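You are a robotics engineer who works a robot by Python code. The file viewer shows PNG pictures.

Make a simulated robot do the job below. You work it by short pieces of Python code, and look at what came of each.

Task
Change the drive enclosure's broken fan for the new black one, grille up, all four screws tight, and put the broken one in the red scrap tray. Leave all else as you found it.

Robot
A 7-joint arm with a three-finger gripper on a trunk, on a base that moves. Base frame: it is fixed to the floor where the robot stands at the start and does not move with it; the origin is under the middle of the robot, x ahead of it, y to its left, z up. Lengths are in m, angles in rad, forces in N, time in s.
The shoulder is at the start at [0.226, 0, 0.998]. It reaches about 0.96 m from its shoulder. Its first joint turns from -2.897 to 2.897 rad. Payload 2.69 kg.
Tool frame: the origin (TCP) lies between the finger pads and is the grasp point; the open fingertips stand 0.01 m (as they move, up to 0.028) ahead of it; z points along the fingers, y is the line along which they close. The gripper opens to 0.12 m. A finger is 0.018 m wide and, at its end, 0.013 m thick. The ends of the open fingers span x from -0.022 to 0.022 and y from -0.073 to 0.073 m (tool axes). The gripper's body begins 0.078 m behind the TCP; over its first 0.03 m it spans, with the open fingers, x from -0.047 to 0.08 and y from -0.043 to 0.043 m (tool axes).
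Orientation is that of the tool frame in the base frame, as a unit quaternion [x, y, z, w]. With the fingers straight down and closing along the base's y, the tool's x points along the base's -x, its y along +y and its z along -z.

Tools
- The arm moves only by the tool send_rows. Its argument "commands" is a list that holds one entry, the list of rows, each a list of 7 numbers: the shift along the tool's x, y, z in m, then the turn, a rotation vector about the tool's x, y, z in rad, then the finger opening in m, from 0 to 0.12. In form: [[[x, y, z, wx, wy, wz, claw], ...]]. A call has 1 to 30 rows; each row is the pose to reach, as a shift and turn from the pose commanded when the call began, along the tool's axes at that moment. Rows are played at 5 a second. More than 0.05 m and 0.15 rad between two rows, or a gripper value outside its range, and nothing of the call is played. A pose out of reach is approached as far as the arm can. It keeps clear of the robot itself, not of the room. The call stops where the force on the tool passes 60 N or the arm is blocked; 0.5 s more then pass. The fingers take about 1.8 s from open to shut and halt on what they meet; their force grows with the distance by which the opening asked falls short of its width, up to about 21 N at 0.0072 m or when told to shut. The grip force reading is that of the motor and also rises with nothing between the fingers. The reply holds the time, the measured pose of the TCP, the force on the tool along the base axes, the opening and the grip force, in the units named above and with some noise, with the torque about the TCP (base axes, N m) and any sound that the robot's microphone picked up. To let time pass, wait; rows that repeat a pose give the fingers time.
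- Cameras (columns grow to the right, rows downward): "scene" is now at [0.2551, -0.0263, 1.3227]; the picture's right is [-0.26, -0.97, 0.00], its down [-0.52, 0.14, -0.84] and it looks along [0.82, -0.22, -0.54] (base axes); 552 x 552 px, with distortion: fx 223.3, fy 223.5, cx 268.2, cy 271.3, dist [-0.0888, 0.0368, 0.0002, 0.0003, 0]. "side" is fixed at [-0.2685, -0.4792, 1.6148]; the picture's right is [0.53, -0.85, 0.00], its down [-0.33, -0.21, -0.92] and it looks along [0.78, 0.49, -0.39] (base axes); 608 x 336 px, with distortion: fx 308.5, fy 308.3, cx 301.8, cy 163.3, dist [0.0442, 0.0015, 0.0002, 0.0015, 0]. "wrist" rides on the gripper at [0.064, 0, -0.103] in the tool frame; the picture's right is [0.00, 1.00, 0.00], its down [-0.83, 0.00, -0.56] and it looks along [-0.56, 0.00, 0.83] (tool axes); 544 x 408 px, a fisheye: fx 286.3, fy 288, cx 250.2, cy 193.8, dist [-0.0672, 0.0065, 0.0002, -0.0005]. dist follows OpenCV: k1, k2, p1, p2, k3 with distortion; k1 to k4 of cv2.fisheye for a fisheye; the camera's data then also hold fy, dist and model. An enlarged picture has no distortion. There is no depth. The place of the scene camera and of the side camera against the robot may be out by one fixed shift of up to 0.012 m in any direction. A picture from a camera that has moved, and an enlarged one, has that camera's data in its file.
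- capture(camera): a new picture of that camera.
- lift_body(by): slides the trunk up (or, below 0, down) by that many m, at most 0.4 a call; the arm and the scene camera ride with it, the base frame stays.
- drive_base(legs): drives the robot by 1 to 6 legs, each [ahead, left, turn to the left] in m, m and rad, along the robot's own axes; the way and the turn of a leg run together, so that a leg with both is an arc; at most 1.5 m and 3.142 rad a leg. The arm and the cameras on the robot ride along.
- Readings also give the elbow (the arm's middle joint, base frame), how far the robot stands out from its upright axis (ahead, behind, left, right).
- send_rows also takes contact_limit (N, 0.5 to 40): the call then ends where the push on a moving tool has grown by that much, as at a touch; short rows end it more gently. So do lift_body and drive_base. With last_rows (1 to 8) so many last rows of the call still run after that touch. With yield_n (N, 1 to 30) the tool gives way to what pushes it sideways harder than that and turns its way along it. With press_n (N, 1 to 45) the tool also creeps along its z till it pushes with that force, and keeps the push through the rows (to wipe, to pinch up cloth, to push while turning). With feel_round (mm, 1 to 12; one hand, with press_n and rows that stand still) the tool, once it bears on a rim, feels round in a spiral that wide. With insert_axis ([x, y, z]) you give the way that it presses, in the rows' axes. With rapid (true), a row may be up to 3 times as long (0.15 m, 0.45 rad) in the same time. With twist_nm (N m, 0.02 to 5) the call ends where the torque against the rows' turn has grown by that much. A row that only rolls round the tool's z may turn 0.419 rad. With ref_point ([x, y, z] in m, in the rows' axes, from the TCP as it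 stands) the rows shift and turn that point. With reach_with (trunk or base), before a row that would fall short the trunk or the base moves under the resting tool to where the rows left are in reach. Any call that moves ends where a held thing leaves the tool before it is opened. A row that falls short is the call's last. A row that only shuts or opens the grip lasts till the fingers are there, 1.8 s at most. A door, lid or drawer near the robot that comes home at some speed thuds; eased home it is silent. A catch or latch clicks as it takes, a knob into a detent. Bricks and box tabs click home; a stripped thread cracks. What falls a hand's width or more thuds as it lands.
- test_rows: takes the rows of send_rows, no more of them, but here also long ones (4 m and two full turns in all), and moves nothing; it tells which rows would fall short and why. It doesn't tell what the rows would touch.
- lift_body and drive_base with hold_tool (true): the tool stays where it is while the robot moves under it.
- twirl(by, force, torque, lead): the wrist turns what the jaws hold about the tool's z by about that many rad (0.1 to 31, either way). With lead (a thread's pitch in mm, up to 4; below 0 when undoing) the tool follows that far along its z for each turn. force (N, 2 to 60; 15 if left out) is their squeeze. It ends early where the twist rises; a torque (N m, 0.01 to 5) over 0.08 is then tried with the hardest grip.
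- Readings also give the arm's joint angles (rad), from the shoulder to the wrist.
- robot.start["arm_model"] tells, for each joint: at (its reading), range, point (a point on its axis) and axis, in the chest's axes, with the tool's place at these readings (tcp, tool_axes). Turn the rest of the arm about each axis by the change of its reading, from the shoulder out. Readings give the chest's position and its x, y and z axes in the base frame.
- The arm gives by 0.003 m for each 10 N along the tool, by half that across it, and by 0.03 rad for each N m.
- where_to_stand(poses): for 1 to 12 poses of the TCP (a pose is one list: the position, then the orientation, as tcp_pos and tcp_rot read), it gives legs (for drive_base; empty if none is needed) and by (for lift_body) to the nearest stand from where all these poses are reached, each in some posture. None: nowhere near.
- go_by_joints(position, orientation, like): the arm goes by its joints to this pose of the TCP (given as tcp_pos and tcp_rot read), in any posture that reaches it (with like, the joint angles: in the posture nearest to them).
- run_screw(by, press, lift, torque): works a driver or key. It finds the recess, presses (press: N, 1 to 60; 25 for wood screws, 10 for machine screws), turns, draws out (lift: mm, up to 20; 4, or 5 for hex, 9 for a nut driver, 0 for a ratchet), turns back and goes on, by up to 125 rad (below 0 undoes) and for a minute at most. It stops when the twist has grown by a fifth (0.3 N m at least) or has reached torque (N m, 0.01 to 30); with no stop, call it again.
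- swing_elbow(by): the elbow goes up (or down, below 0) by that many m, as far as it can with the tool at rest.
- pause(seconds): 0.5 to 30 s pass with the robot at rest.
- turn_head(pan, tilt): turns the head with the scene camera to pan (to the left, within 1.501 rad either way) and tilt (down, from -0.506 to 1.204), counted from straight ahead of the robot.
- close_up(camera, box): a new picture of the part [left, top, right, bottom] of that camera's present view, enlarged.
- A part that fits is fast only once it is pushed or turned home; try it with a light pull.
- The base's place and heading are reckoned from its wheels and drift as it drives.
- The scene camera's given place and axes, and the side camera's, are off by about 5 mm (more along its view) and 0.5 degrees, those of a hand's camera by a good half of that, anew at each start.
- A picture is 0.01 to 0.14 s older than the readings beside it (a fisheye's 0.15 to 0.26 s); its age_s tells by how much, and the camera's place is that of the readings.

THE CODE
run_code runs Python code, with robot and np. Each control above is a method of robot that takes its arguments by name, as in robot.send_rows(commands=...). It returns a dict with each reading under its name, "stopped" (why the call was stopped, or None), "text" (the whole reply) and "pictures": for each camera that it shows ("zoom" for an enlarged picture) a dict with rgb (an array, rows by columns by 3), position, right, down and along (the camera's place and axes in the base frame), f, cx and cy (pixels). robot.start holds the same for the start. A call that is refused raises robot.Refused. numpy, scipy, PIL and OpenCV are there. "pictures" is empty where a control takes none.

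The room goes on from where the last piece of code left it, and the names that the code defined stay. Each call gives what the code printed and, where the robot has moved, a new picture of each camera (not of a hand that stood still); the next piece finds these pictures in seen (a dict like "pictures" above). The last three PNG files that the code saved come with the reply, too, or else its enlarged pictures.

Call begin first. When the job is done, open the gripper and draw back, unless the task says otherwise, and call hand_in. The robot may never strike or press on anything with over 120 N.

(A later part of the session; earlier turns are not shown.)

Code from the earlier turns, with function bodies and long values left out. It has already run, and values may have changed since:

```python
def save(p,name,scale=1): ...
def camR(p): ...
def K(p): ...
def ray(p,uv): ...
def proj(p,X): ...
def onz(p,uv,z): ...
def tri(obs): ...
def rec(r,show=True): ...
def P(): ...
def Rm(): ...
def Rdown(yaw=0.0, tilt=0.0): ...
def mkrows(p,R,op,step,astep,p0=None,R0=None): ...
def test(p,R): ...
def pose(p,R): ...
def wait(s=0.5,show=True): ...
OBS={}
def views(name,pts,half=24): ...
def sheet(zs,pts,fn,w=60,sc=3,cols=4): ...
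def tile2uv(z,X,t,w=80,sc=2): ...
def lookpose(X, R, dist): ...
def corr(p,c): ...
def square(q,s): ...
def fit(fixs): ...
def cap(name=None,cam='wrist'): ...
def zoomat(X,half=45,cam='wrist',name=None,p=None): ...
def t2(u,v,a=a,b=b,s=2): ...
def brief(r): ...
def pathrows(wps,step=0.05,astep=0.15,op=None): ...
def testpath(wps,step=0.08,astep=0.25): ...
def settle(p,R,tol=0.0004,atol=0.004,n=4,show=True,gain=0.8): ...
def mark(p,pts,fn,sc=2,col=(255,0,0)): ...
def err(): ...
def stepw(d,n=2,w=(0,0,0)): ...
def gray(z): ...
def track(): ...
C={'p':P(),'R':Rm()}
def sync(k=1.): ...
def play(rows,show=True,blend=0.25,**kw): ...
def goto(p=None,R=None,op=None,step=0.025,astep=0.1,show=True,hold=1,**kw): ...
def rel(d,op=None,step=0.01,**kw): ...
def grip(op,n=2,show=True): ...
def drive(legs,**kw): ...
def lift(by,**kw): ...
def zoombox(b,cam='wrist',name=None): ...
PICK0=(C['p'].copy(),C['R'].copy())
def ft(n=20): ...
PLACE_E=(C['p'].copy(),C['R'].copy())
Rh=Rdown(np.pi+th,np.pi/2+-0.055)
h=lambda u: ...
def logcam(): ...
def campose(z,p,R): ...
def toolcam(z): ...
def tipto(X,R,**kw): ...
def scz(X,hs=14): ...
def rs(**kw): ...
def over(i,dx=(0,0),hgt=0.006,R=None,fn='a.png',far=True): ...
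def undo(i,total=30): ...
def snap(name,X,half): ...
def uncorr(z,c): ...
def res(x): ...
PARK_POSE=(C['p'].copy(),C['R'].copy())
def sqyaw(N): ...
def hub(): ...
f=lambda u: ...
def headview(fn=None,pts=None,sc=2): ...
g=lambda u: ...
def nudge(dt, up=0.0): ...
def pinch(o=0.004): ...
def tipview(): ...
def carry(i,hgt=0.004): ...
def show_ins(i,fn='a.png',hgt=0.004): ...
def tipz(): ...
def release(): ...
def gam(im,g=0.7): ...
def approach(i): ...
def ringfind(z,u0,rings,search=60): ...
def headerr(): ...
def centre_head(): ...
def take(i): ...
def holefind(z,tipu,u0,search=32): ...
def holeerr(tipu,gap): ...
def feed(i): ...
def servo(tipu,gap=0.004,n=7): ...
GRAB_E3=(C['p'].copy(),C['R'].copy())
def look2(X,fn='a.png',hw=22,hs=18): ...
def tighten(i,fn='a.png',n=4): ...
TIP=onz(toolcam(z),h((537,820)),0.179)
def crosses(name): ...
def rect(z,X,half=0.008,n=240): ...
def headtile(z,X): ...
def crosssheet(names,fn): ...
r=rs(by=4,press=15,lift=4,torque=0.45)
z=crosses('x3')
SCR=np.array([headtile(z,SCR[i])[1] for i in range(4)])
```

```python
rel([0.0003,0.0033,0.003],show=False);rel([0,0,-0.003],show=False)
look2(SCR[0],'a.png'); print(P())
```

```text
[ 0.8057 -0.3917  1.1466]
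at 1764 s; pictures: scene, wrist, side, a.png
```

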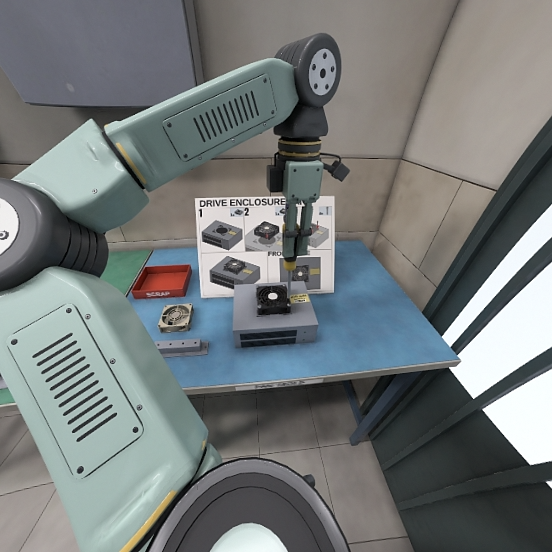

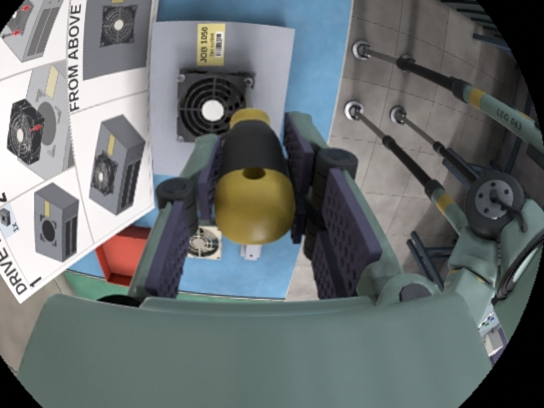

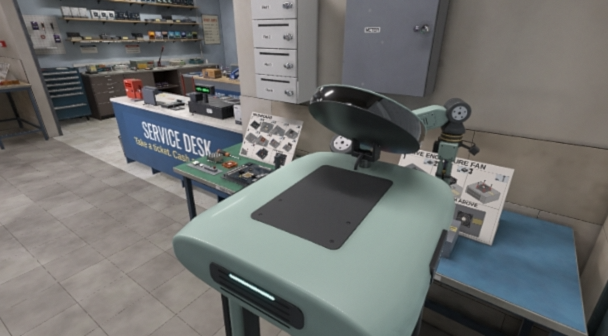

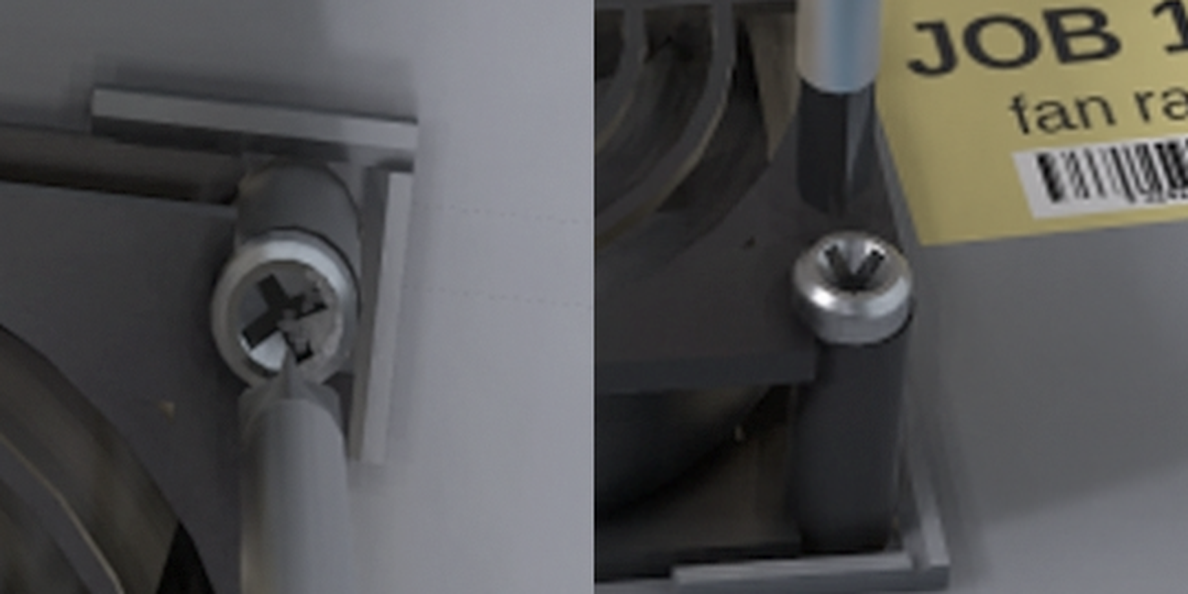

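```python
rel([0.0,-0.001,0.003],show=False);rel([0,0,-0.003],show=False)
look2(SCR[0],'a.png'); print(P())
r=rs(by=4,press=15,lift=4,torque=0.45)
print(r['text'][-200:])
```

```text
[ 0.8065 -0.3911  1.1474]
t 1791.7 pos [0.8094, -0.3966, 1.137] rot [-0.595, 0.804, 0.012, -0.001] F [-0.3, 1.0, -0.6] M [0.07, 0.05, 0.0] op 0.0321 g 21.4 elb [0.7034, -0.101, 1.2051] q [-0.661, 2.019, 1.021, 1.677, 0.998, 2.028, 0.56] turned: 1.553 | stopped: the twist has grown
wall 39.5 stopped the twist has grown
t position: [0.3277, -0.2605, 1.0316]
chest axes: [[0.9995, -0.031, 0.0001], [0.031, 0.9995, -0.0001], [-0.0001, 0.0001, 1.0]]
head pan, tilt: [-0.15, 0.649]
turned: 1.553
stopped: the twist has grown
at 1792 s; pictures: scene, wrist, side, a.png
```

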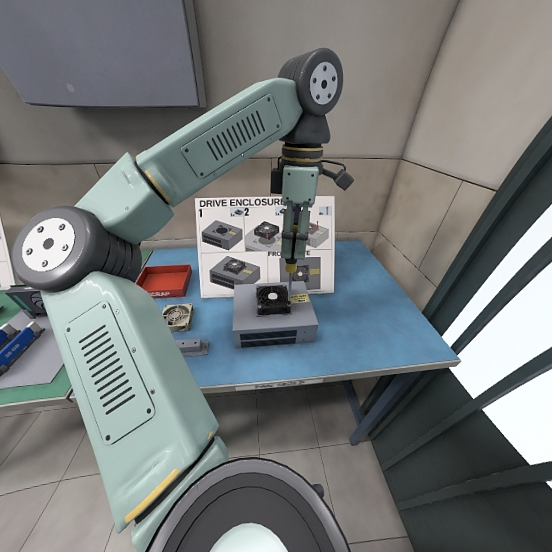

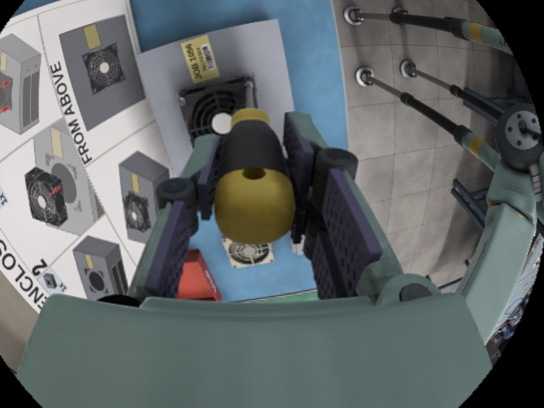

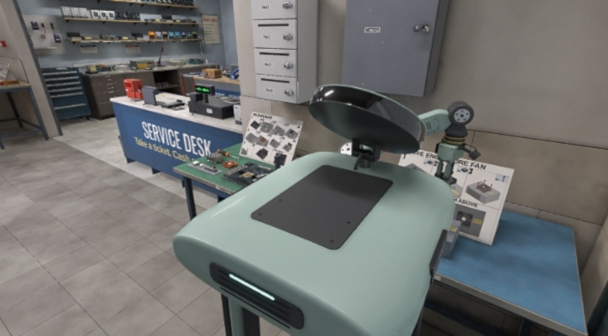

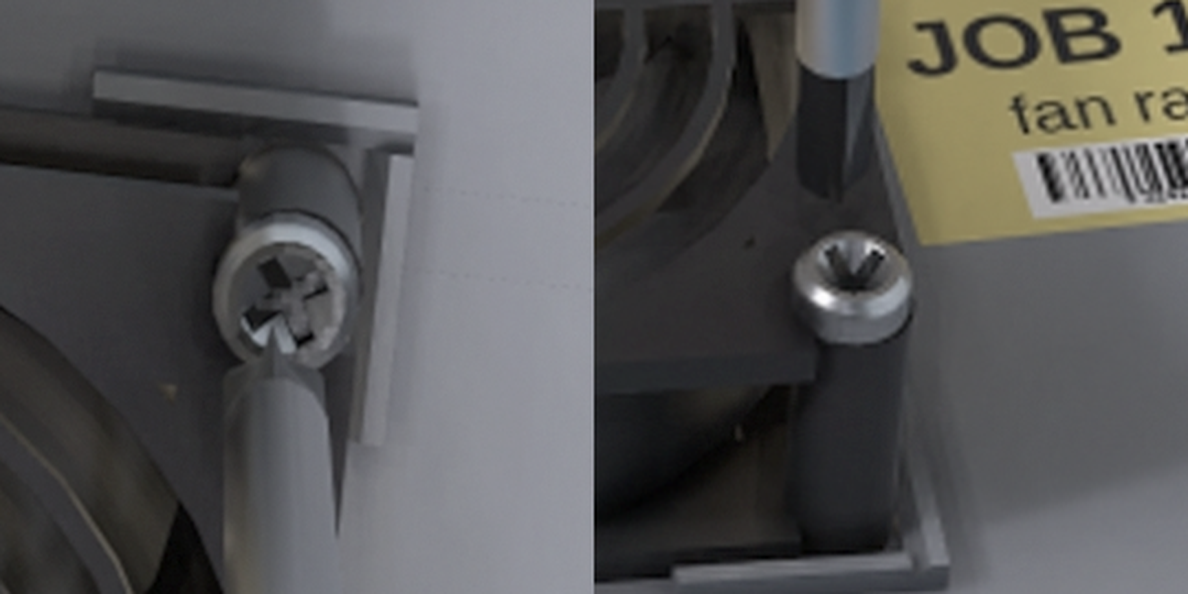

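```python
def feel(n=10,da=0.05,lim=0.33,press=14):
    r=robot.send_rows(commands=[[[0,0,0,0,0,0,0.0]]*8],press_n=press); print('press',r['tcp_pos'],r['force'],r['moment'],r['stopped'])
    m0=r['moment'][2]; tot=0
    for k in range(n):
        r=robot.send_rows(commands=[[[0,0,0,0,0,da,0.0]]*3],press_n=press,ref_point=[float(x) for x in TIP]); tot+=da
        print(round(tot,2),r['tcp_pos'],r['force'],r['moment'],r['stopped'],[l for l in r['text'].split('\n') if 'sound' in l or 'heard' in l])
        if abs(r['moment'][2]-m0)>lim or r['stopped']: break
    return r,tot
r,tot=feel()
rec(r); sync()
```

```text
press [0.809, -0.3967, 1.1374] [0.2, -0.4, 11.6] [0.06, 0.06, 0.03] None
0.05 [0.8088, -0.3968, 1.1374] [0.0, 0.3, 11.6] [0.08, 0.07, 0.2] None []
0.1 [0.8073, -0.3958, 1.1373] [0.5, 0.2, 14.5] [0.06, 0.02, 0.37] None []
t 1795.2 pos [0.8073, -0.3958, 1.1373] rot [-0.558, 0.83, 0.008, 0.004] F [0.5, 0.2, 14.5] M [0.06, 0.02, 0.37] op 0.0321 g 20.7 elb [0.7024, -0.0985, 1.1991] q [-0.658, 2.009, 1.007, 1.693, 1.014, 2.033, 0.635] mean force: [-0.69, 0.44, 13.71] | joints allow a turn about the tool's z of: [2.269, -3.665]
at 1795 s; pictures: scene, wrist, side
```

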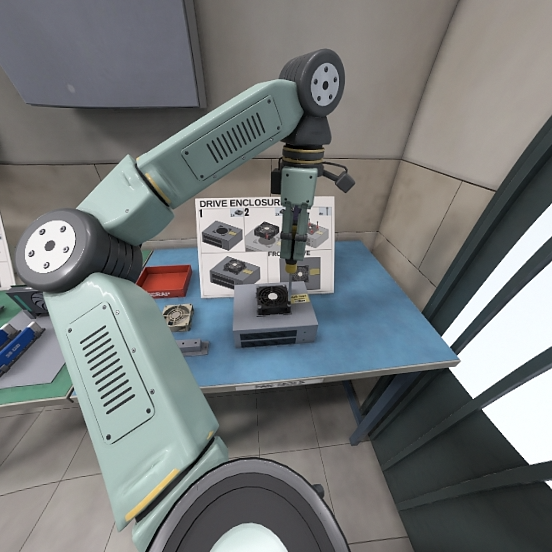

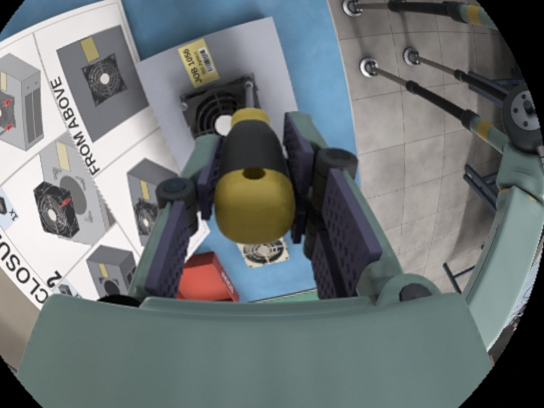

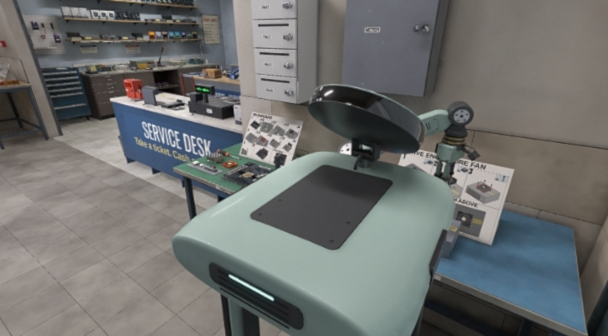

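```python
r=robot.send_rows(commands=[[[0,0,0,0,0,-0.1,0.0]]*3],ref_point=[float(x) for x in TIP]); rec(r); sync()
ENG0=(P().copy(),Rm().copy())
print('yaw of tool x', np.degrees(np.arctan2(Rm()[1,0],Rm()[0,0])), 'tip', P()+Rm()@TIP, SCR[0])
z=crosses('x4'); SCR=np.array([headtile(z,SCR[i])[1] for i in range(4)]); print(SCR)
crosssheet(['x3','x4'],'b.png')
```

```text
t 1795.9 pos [0.807, -0.396, 1.1373] rot [-0.593, 0.805, 0.007, 0.004] F [-0.1, 0.6, 13.7] M [0.04, 0.01, -0.04] op 0.0321 g 20.7 elb [0.6956, -0.0981, 1.2091] q [-0.681, 2.042, 1.031, 1.691, 0.988, 2.0, 0.574] mean force: [-0.82, 0.73, 13.74] | joints allow a turn about the tool's z of: [2.443, -3.665]
yaw of tool x -107.24862296945983 tip [ 0.8078 -0.3959  0.9583] [ 0.8074 -0.398   0.9626]
DEVIATION [ 0.0032 -0.0015 -0.006 ] 0.006313221761932223
t 1797.4 pos [0.8102, -0.3975, 1.153] rot [-0.594, 0.804, 0.009, 0.002] F [-0.5, -0.2, -0.2] M [-0.02, 0.04, 0.01] op 0.0321 g 20.6 elb [0.6899, -0.1023, 1.2216] q [-0.675, 2.075, 1.033, 1.648, 0.967, 2.014, 0.592] joints allow a turn about the tool's z of: [2.269, -3.665]
DEVIATION [ 0.0029  0.0008 -0.006 ] 0.012650852361920567
t 1798.6 pos [0.8471, -0.3439, 1.162] rot [0.709, -0.705, -0.004, 0.004] F [-0.5, 0.0, -1.7] M [-0.01, 0.03, 0.03] op 0.0321 g 20.7 elb [0.6681, -0.0804, 1.2274] q [-0.785, 2.098, 1.07, 1.552, 0.983, 2.012, 0.494] joints allow a turn about the tool's z of: [2.443, -3.491]
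[[ 0.8066 -0.3978  0.9626]
 [ 0.8131 -0.3262  0.9626]
 [ 0.8782 -0.4043  0.9626]
 [ 0.8848 -0.3326  0.9626]]
at 1799 s; pictures: scene, wrist, side, b.png
```

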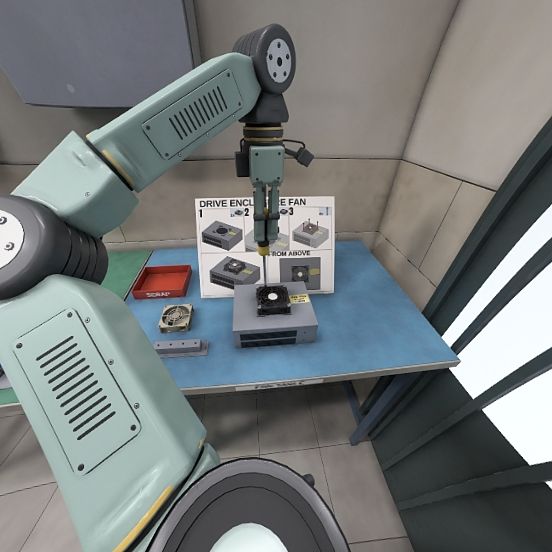

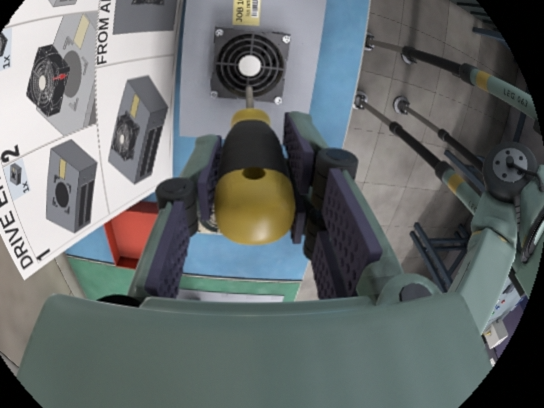

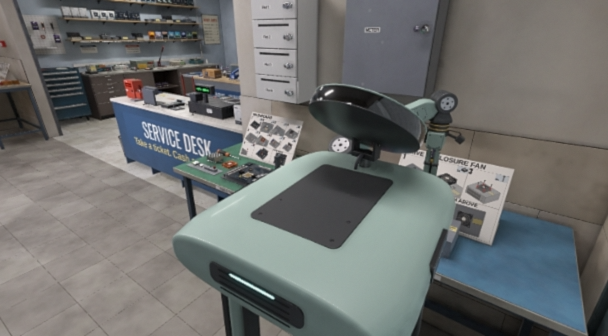

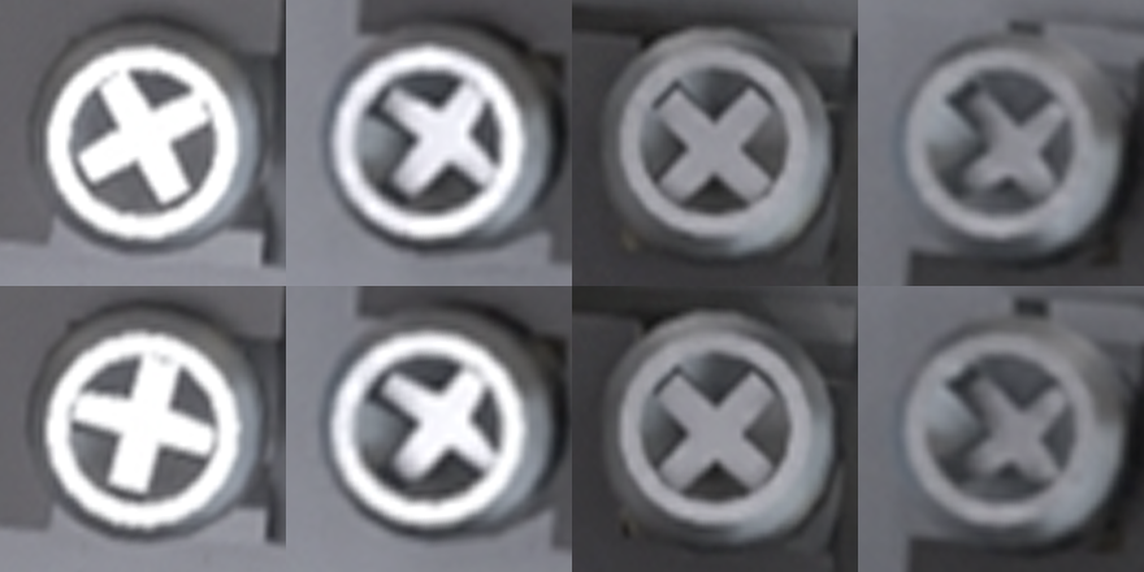

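```python
wait(0.5,False); sync()
z=crosses('x5'); SCR=np.array([headtile(z,SCR[i])[1] for i in range(4)]); print(SCR, P(), C['p'])
R1=Rdown(np.radians(-130+180)); print(np.degrees(np.arctan2(R1[1,0],R1[0,0])))
```

```text
[[ 0.808  -0.3972  0.9626]
 [ 0.814  -0.3268  0.9626]
 [ 0.8784 -0.4031  0.9626]
 [ 0.8844 -0.3327  0.9626]] [ 0.8441 -0.3444  1.1677] [ 0.844  -0.3446  1.168 ]
-130.0
at 1801 s; pictures: scene, wrist, side, 1127_zoom.png
```

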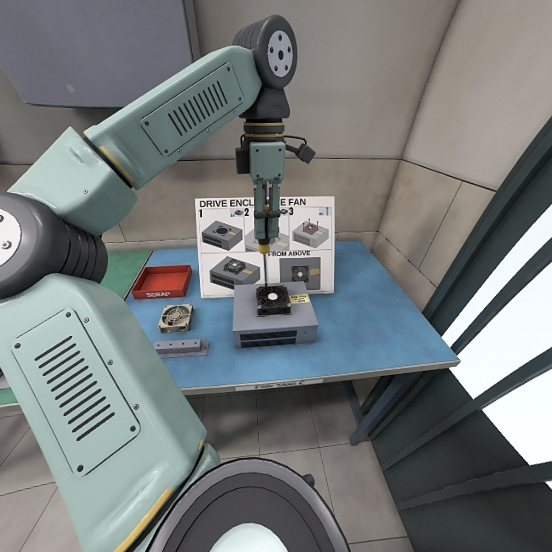

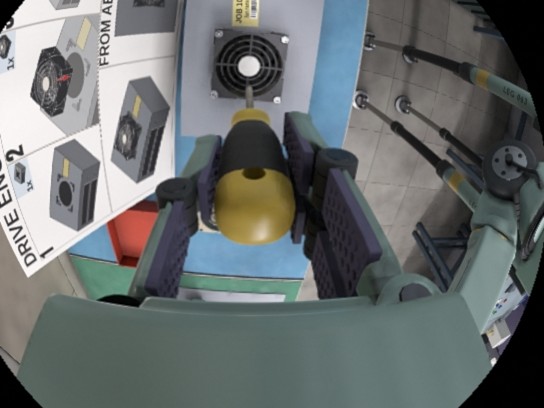

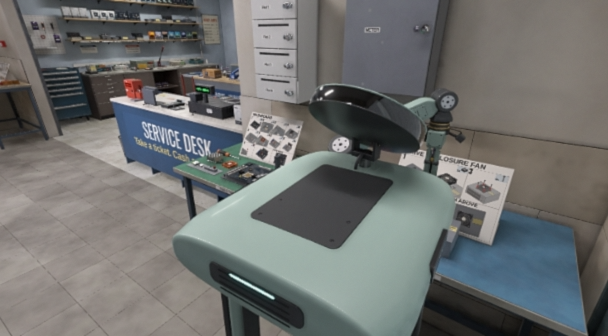

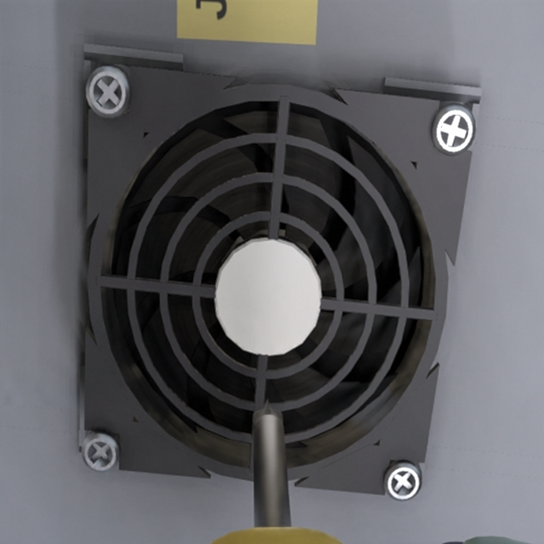

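```python
over(1,dx=(0,0.0015),R=R1)
```

```text
t 1802.9 pos [0.8139, -0.321, 1.148] rot [-0.424, 0.906, 0.0, 0.002] F [-0.7, -1.0, -0.2] M [-0.01, 0.0, -0.01] op 0.0321 g 21.2 elb [0.6484, -0.0474, 1.2163] q [-0.901, 2.056, 0.995, 1.712, 0.956, 1.995, 1.141] joints allow a turn about the tool's z of: [1.745, -4.189]
at 1803 s; pictures: scene, wrist, side, a.png
```

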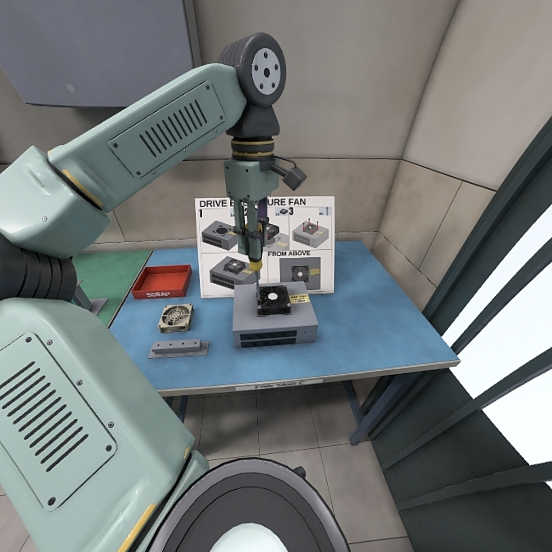

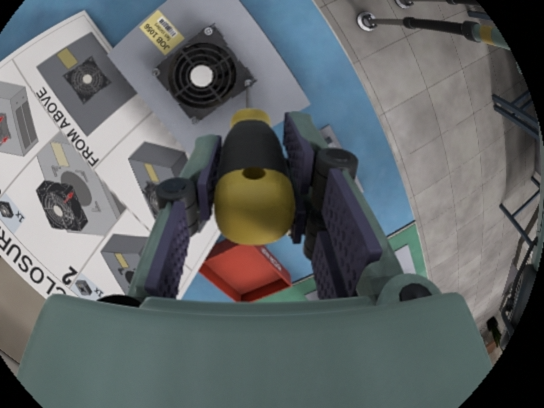

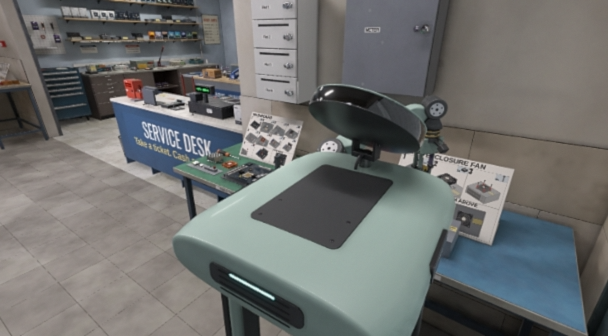

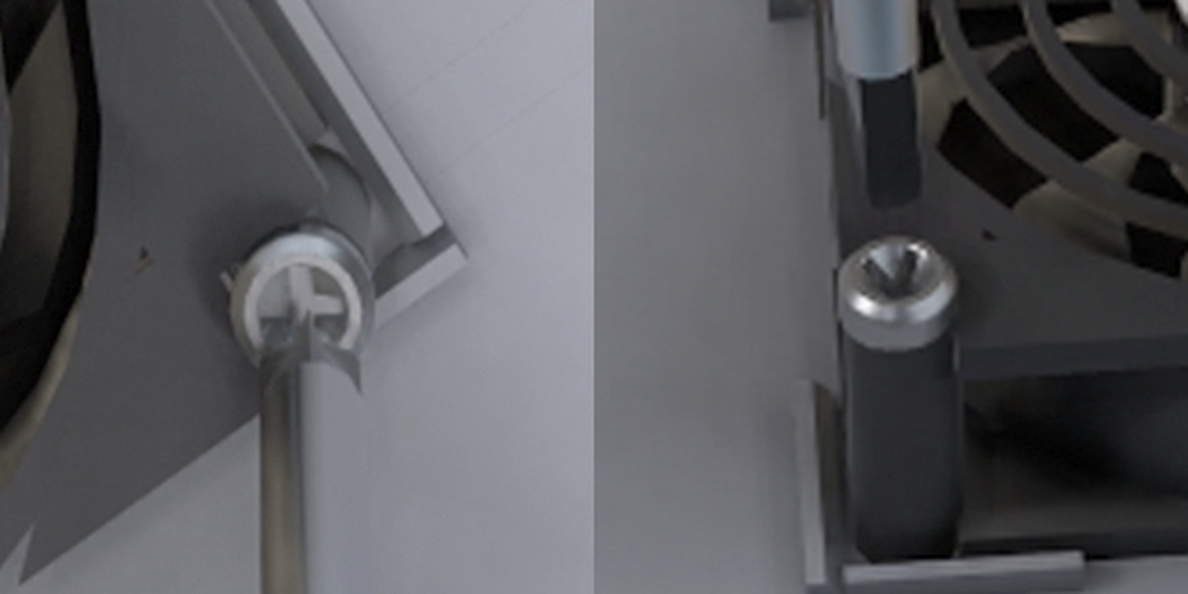

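```python
def seat_and_feel():
    r=rel([0,0,-0.013],step=0.001,contact_limit=4); print('tip',P()+Rm()@TIP)
    r=robot.send_rows(commands=[[[0,0,0,0,0,0,0.0]]*8],press_n=8); rec(r); sync(); tz=(P()+Rm()@TIP)[2]; print('tip z',tz)
    if tz>0.9600: print('not seated'); return False
    r,tot=feel(n=8,da=0.04,lim=0.28)
    r=robot.send_rows(commands=[[[0,0,0,0,0,-min(tot,0.08),0.0]]*3],ref_point=[float(x) for x in TIP]); rec(r); sync()
    rel([0,0,0.024],step=0.004,show=False,blend=0); wait(0.5,False); sync()
    return True
seat_and_feel()
```

```text
t 1806.7 pos [0.8142, -0.3217, 1.1368] rot [-0.424, 0.906, -0.001, 0.002] F [0.8, 0.3, 0.6] M [0.05, -0.07, 0.0] op 0.0321 g 20.5 elb [0.6502, -0.0461, 1.2095] q [-0.906, 2.04, 1.002, 1.742, 0.965, 1.977, 1.133] joints allow a turn about the tool's z of: [1.745, -4.189] | stopped in row 14: the force on the tool changed by as much as was asked; the commanded pose now lies on the row's line, as far along as the tool got
tip [ 0.815  -0.3247  0.9578]
t 1808.4 pos [0.814, -0.3217, 1.1368] rot [-0.423, 0.906, -0.001, 0.004] F [0.0, -0.2, 7.5] M [0.03, -0.01, 0.0] op 0.0321 g 20.6 elb [0.6502, -0.0461, 1.2095] q [-0.906, 2.039, 1.002, 1.742, 0.967, 1.977, 1.133] mean force: [-0.01, 0.35, 6.23] | joints allow a turn about the tool's z of: [1.745, -4.189]
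tip z 0.957801036914869
press [0.8139, -0.3219, 1.1368] [-0.1, 1.3, 11.7] [0.15, -0.03, -0.01] None
0.04 [0.8148, -0.3233, 1.1379] [0.1, -0.7, 10.6] [0.0, 0.0, 0.03] None []
0.08 [0.8142, -0.3216, 1.1377] [1.4, 0.6, 11.9] [-0.03, -0.16, 0.19] None []
0.12 [0.8137, -0.3212, 1.1377] [0.3, 0.7, 14.1] [-0.04, -0.08, 0.41] None []
t 1813.6 pos [0.8141, -0.3213, 1.1377] rot [-0.405, 0.914, -0.003, 0.003] F [0.5, -0.5, 11.6] M [-0.03, -0.1, -0.05] op 0.0321 g 21.1 elb [0.6551, -0.0428, 1.2086] q [-0.899, 2.028, 0.995, 1.742, 0.974, 1.986, 1.168] mean force: [0.39, 0.1, 11.96] | joints allow a turn about the tool's z of: [1.745, -4.189]
DEVIATION [ 0.0026 -0.0021 -0.0058] 0.006244538550718499
t 1815.3 pos [0.8167, -0.3234, 1.1559] rot [-0.404, 0.915, -0.001, 0.001] F [0.0, -1.0, -0.1] M [-0.04, 0.01, -0.03] op 0.0321 g 20.7 elb [0.6552, -0.0504, 1.2182] q [-0.88, 2.056, 0.984, 1.682, 0.96, 2.021, 1.182] joints allow a turn about the tool's z of: [1.745, -4.189]
at 1816 s; pictures: scene, wrist, side
```

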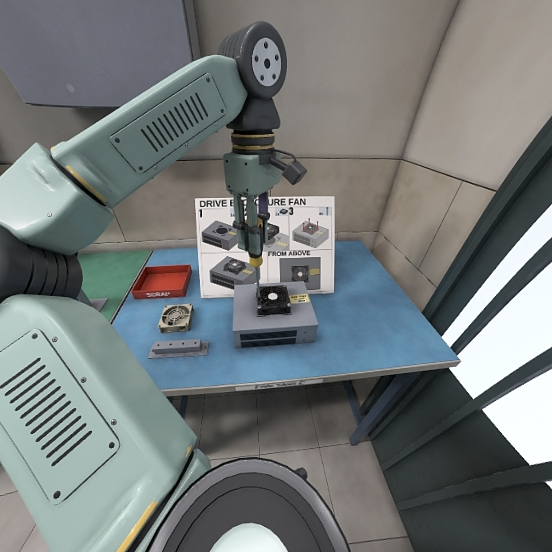

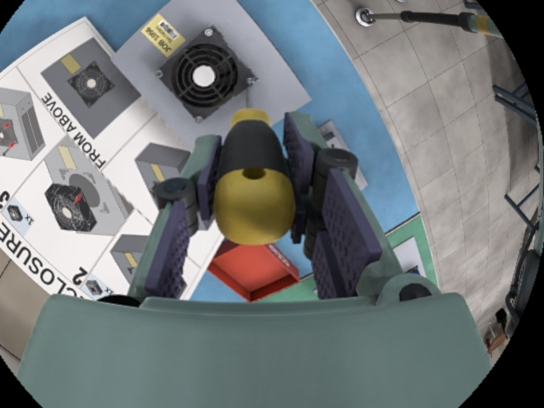

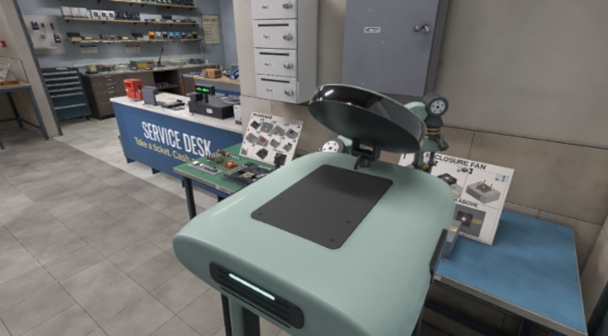

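```python
R3=Rdown(np.radians(-144+180))
over(3,dx=(0,0.0012),R=R3)
```

```text
t 1818.0 pos [0.8822, -0.3267, 1.1464] rot [-0.309, 0.951, -0.001, 0.002] F [0.2, 0.7, -1.2] M [-0.02, -0.01, 0.02] op 0.0321 g 20.8 elb [0.6777, -0.0806, 1.2189] q [-0.773, 2.079, 1.133, 1.484, 1.054, 1.991, 1.545] joints allow a turn about the tool's z of: [1.396, -4.538]
at 1819 s; pictures: scene, wrist, side, a.png
```

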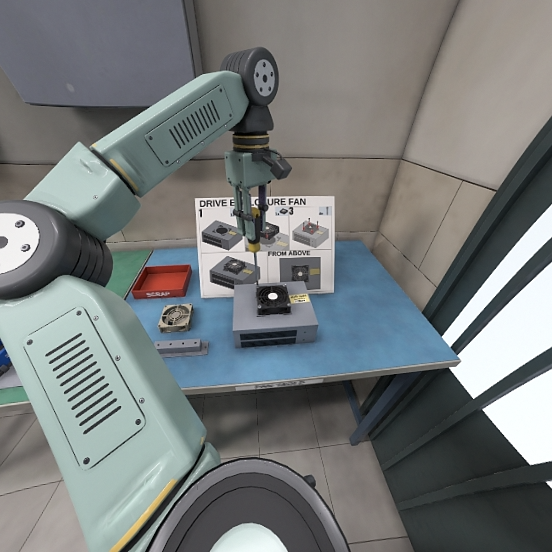

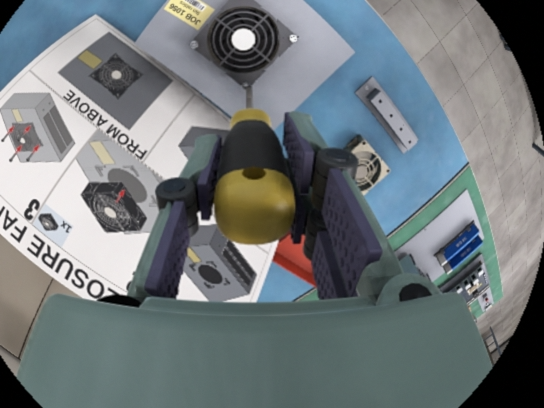

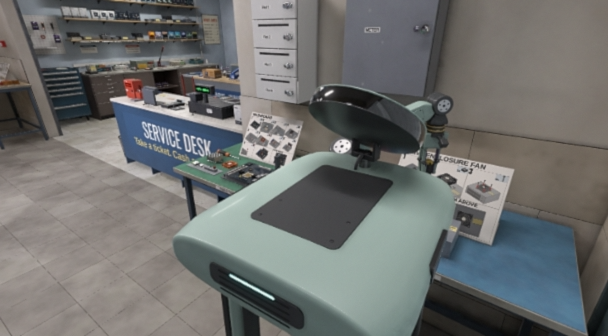

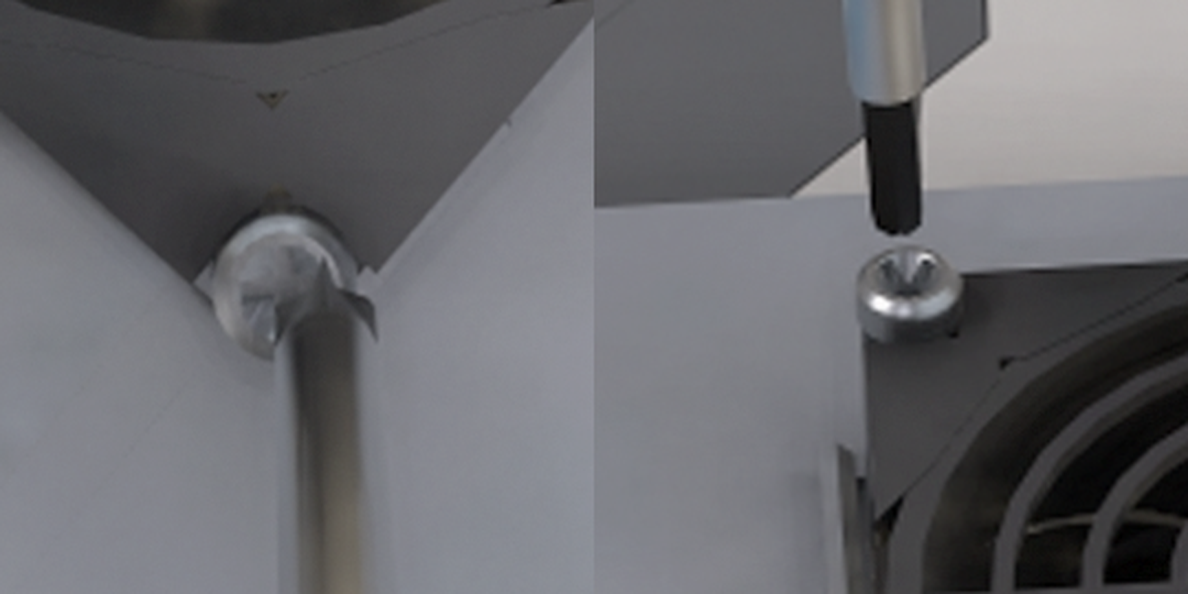

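```python
rel([0.003,-0.0006,0.004],show=False);rel([0,0,-0.003],show=False)
look2(SCR[3],'a.png'); print(P())
```

```text
[ 0.8866 -0.3287  1.1486]
at 1820 s; pictures: scene, wrist, side, a.png
```

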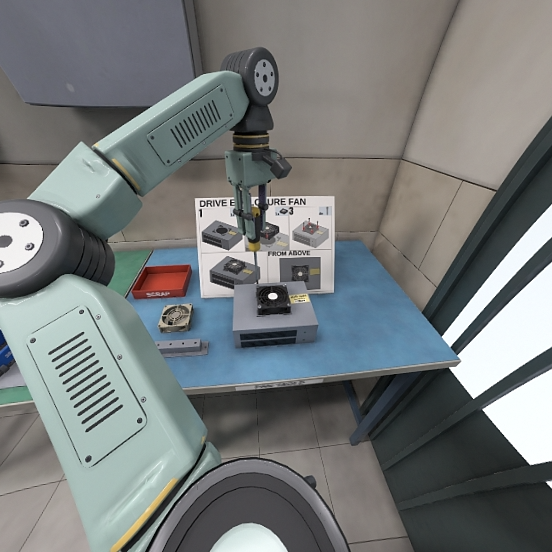

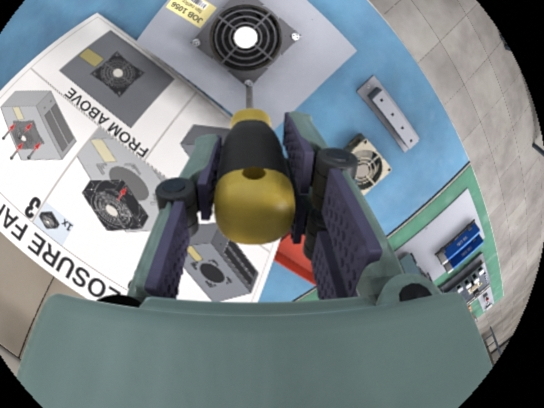

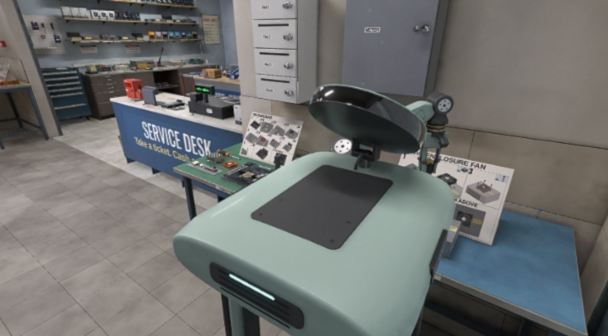

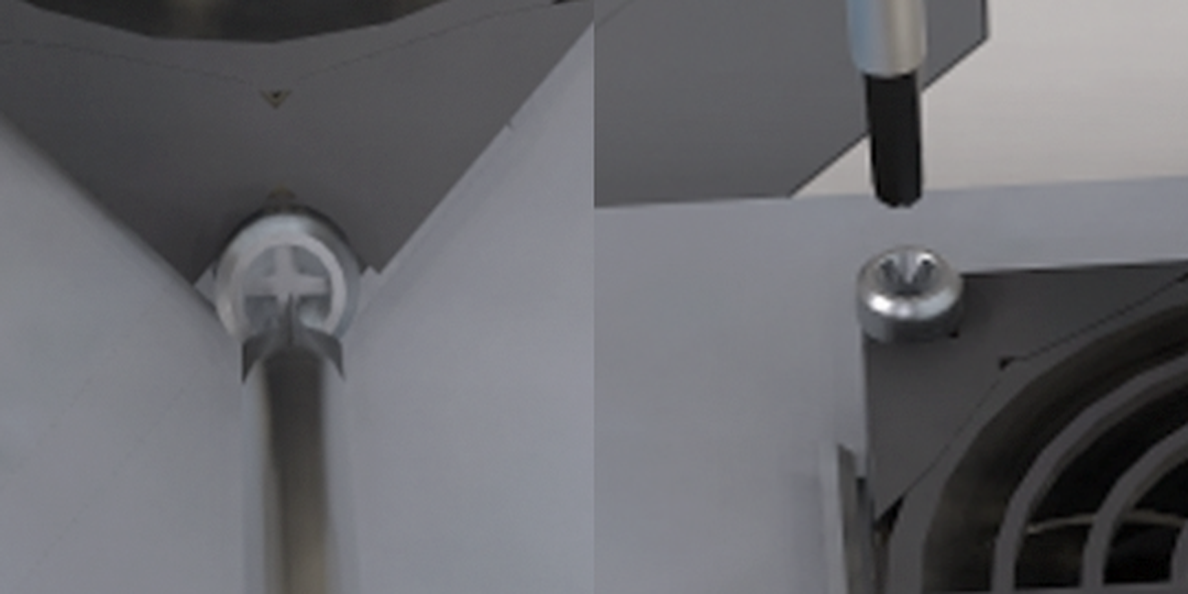

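```python
if seat_and_feel():
    R2=Rdown(np.radians(-139+180))
    over(2,dx=(0.0015,0.0008),R=R2)
```

```text
t 1823.3 pos [0.8857, -0.3273, 1.1372] rot [-0.309, 0.951, -0.003, 0.002] F [0.2, 0.3, 0.5] M [-0.05, -0.02, 0.03] op 0.0321 g 20.4 elb [0.679, -0.076, 1.2136] q [-0.775, 2.061, 1.141, 1.501, 1.065, 1.974, 1.541] joints allow a turn about the tool's z of: [1.396, -4.538] | stopped in row 14: the force on the tool changed by as much as was asked; the commanded pose now lies on the row's line, as far along as the tool got
tip [ 0.8859 -0.3309  0.9582]
t 1825.2 pos [0.8853, -0.3273, 1.1372] rot [-0.309, 0.951, -0.004, 0.002] F [0.6, 0.3, 8.6] M [0.04, -0.01, 0.02] op 0.0321 g 20.7 elb [0.679, -0.076, 1.2136] q [-0.775, 2.059, 1.141, 1.503, 1.066, 1.972, 1.539] mean force: [0.05, 0.24, 6.34] | joints allow a turn about the tool's z of: [1.396, -4.538]
tip z 0.9582204344882671
press [0.8853, -0.3272, 1.1366] [0.8, -0.2, 13.0] [0.0, -0.04, -0.01] None
0.04 [0.8864, -0.3289, 1.1372] [0.3, 0.4, 12.2] [0.03, -0.04, 0.04] None []
0.08 [0.8855, -0.329, 1.1375] [0.0, 0.4, 12.5] [-0.02, -0.04, 0.11] None []
0.12 [0.886, -0.329, 1.1375] [1.2, -0.3, 12.2] [-0.1, 0.0, 0.32] None []
t 1830.4 pos [0.8866, -0.3281, 1.1371] rot [-0.287, 0.958, -0.003, 0.001] F [1.3, 0.4, 13.4] M [0.0, -0.03, -0.04] op 0.0321 g 20.4 elb [0.6793, -0.0741, 1.2125] q [-0.771, 2.051, 1.134, 1.503, 1.075, 1.979, 1.581] mean force: [0.6, 0.45, 13.42] | joints allow a turn about the tool's z of: [1.396, -4.538]
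DEVIATION [-0.0002  0.0001 -0.0075] 0.0039997146971938345
t 1832.0 pos [0.8864, -0.328, 1.1536] rot [-0.287, 0.958, -0.003, -0.001] F [0.8, 0.2, -0.8] M [0.0, -0.01, 0.04] op 0.0321 g 21.2 elb [0.6808, -0.084, 1.2221] q [-0.752, 2.077, 1.126, 1.449, 1.063, 2.012, 1.597] joints allow a turn about the tool's z of: [1.396, -4.538]
t 1835.7 pos [0.88, -0.3985, 1.1479] rot [-0.35, 0.937, -0.003, 0.002] F [-0.9, -0.1, -0.2] M [-0.01, 0.02, 0.0] op 0.0321 g 20.6 elb [0.693, -0.1271, 1.2324] q [-0.616, 2.135, 1.208, 1.438, 1.021, 1.944, 1.361] joints allow a turn about the tool's z of: [1.571, -4.363]
at 1836 s; pictures: scene, wrist, side, a.png
```

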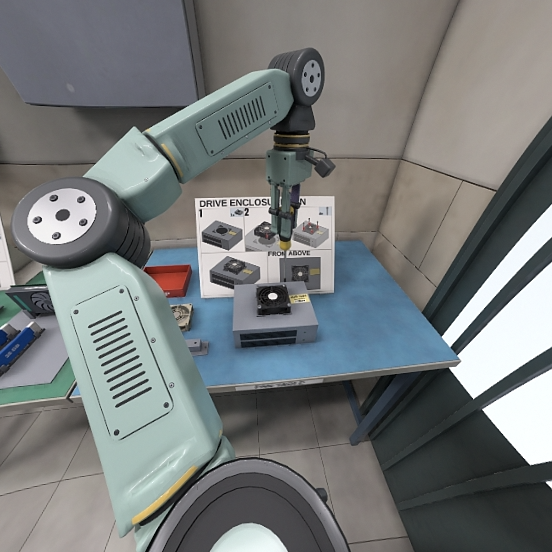

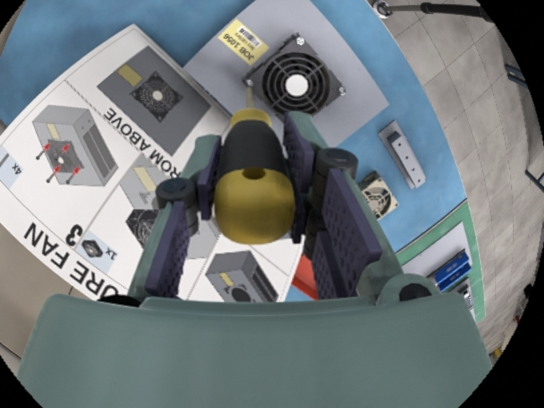

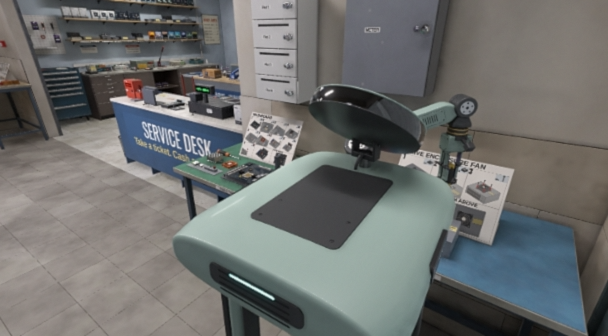

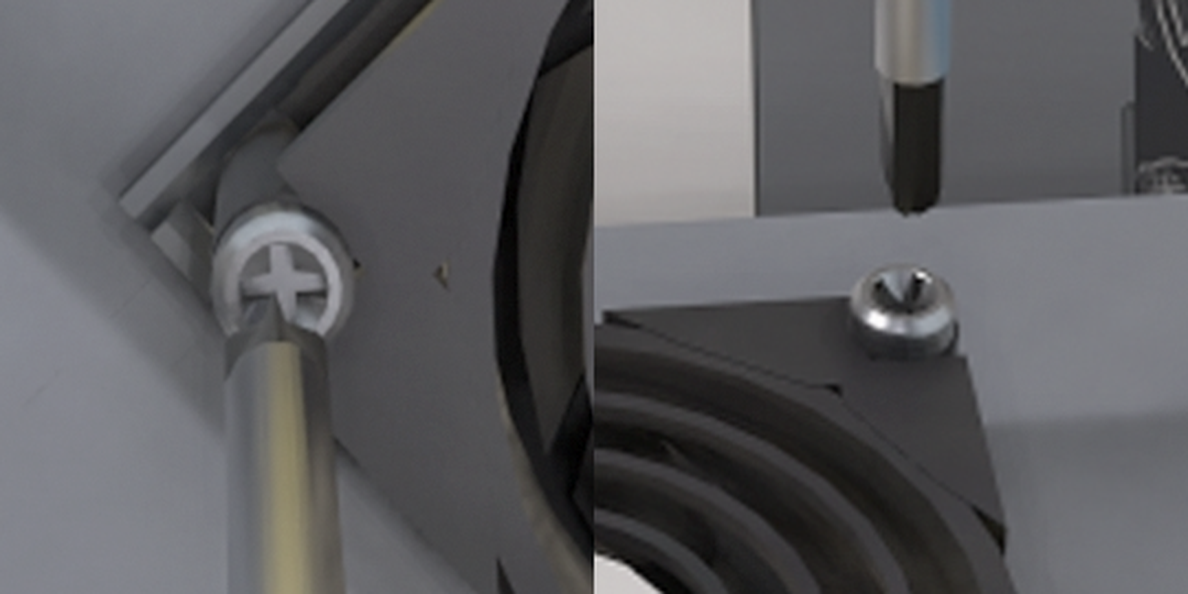

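```python
rel([0,0.0005,0.0],show=False)
if seat_and_feel():
    z=crosses('x6'); SCR=np.array([headtile(z,SCR[i])[1] for i in range(4)]); print(SCR)
    crosssheet(['x5','x6'],'b.png')
```

```text
t 1839.7 pos [0.8805, -0.3986, 1.1378] rot [-0.35, 0.937, -0.003, 0.002] F [-1.2, 0.3, 2.0] M [-0.01, 0.18, 0.02] op 0.0321 g 20.9 elb [0.6942, -0.1236, 1.2274] q [-0.625, 2.117, 1.213, 1.468, 1.026, 1.925, 1.351] joints allow a turn about the tool's z of: [1.571, -4.363]
tip [ 0.881  -0.4022  0.9588]
t 1841.5 pos [0.8806, -0.3987, 1.1378] rot [-0.35, 0.937, -0.002, 0.001] F [-0.6, -0.6, 7.3] M [0.08, 0.15, -0.02] op 0.0321 g 20.6 elb [0.6942, -0.1236, 1.2274] q [-0.625, 2.117, 1.213, 1.466, 1.028, 1.927, 1.351] mean force: [-0.52, 0.34, 6.79] | joints allow a turn about the tool's z of: [1.571, -4.363]
tip z 0.9588089089414819
press [0.8793, -0.398, 1.1382] [0.3, 0.0, 13.0] [0.02, 0.05, 0.01] None
0.04 [0.8796, -0.3999, 1.1373] [-1.3, 0.9, 13.6] [0.09, 0.08, 0.26] None []
0.08 [0.8798, -0.3998, 1.137] [0.9, 0.4, 12.7] [0.03, -0.04, 0.68] None []
t 1845.7 pos [0.8801, -0.4007, 1.1375] rot [-0.351, 0.936, 0.001, 0.002] F [0.9, 0.6, 13.7] M [0.05, -0.01, -0.03] op 0.0321 g 21.2 elb [0.6973, -0.1211, 1.2288] q [-0.618, 2.117, 1.218, 1.463, 1.031, 1.93, 1.349] mean force: [0.77, 1.1, 13.38] | joints allow a turn about the tool's z of: [1.571, -4.363]
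DEVIATION [-0.0002  0.001  -0.0058] 1.2833559124184577e-17
t 1847.3 pos [0.8799, -0.3997, 1.1557] rot [-0.351, 0.936, 0.001, 0.002] F [-0.3, -0.3, -0.3] M [-0.01, 0.02, 0.0] op 0.0321 g 21.0 elb [0.6958, -0.1327, 1.2356] q [-0.599, 2.142, 1.208, 1.408, 1.019, 1.965, 1.363] joints allow a turn about the tool's z of: [1.571, -4.363]
[[ 0.8079 -0.3976  0.9626]
 [ 0.8143 -0.327   0.9626]
 [ 0.8785 -0.404   0.9626]
 [ 0.8849 -0.3334  0.9626]]
at 1850 s; pictures: scene, wrist, side, b.png
```

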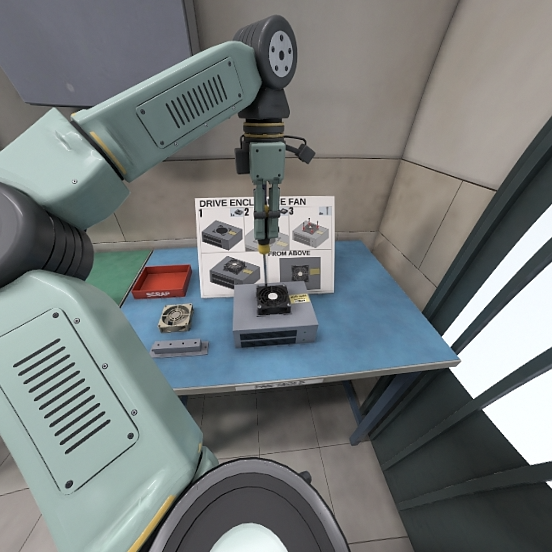

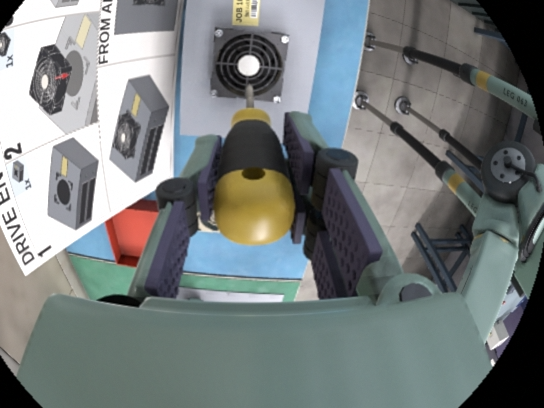

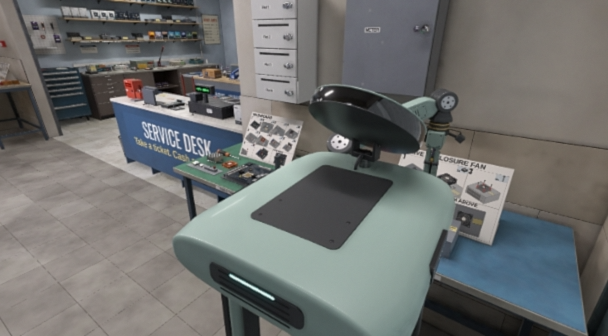

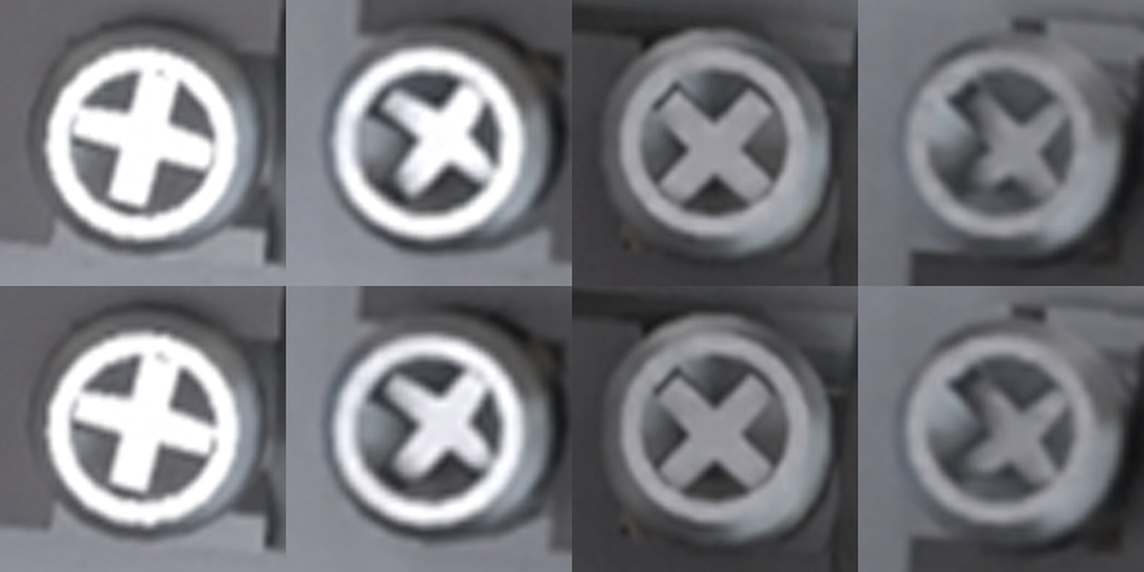

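```python
print(GRAB_E3, PLACE_E, PICK0, PARK_POSE, Rh)
drive([[-0.25,0.05,0]])
print(P())
testpath([([0.60,-0.1,1.17],Rdown(np.pi,0.15)),([0.66,0,1.10],Rdown(np.pi,1.2)),(GRAB_E3[0]+[0,0,0.12],GRAB_E3[1]),(GRAB_E3[0],GRAB_E3[1])])
```

```text
(array([0.6825, 0.0285, 0.8784]), array([[ 0.0788, -0.0572,  0.9953],
       [ 0.2039, -0.9763, -0.0722],
       [ 0.9758,  0.2086, -0.0653]])) (array([0.6944, 0.0358, 0.8931]), array([[ 0.9971, -0.076 ,  0.0018],
       [-0.076 , -0.9971, -0.0041],
       [ 0.0022,  0.0039, -1.    ]])) (array([0.897 , 0.0034, 0.8921]), array([[-0.2323, -0.9726, -0.0006],
       [-0.9726,  0.2323,  0.0008],
       [-0.0006,  0.0008, -1.    ]])) (array([ 0.8954, -0.1003,  0.8877]), array([[ 0.9971, -0.076 ,  0.002 ],
       [-0.076 , -0.9971, -0.0001],
       [ 0.002 , -0.0001, -1.    ]])) [[ 0.0548 -0.0749  0.9957]
 [-0.0041 -0.9972 -0.0748]
 [ 0.9985  0.     -0.055 ]]
t 1852.5 pos [0.597, -0.2865, 1.1664] rot [0.707, -0.707, 0.001, 0.0] F [-0.7, -0.6, -0.8] M [0.01, -0.02, -0.03] op 0.0321 g 20.6 elb [0.4047, -0.0227, 1.2448] q [-0.827, 2.168, 1.11, 1.55, 0.927, 1.958, 0.538] 
[-0.0475, -0.2002, -0.03]
[ 0.597  -0.2865  1.1664]
[7, 12, 14, 16] every row is in reach
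at 1853 s; pictures: scene, wrist, side
```

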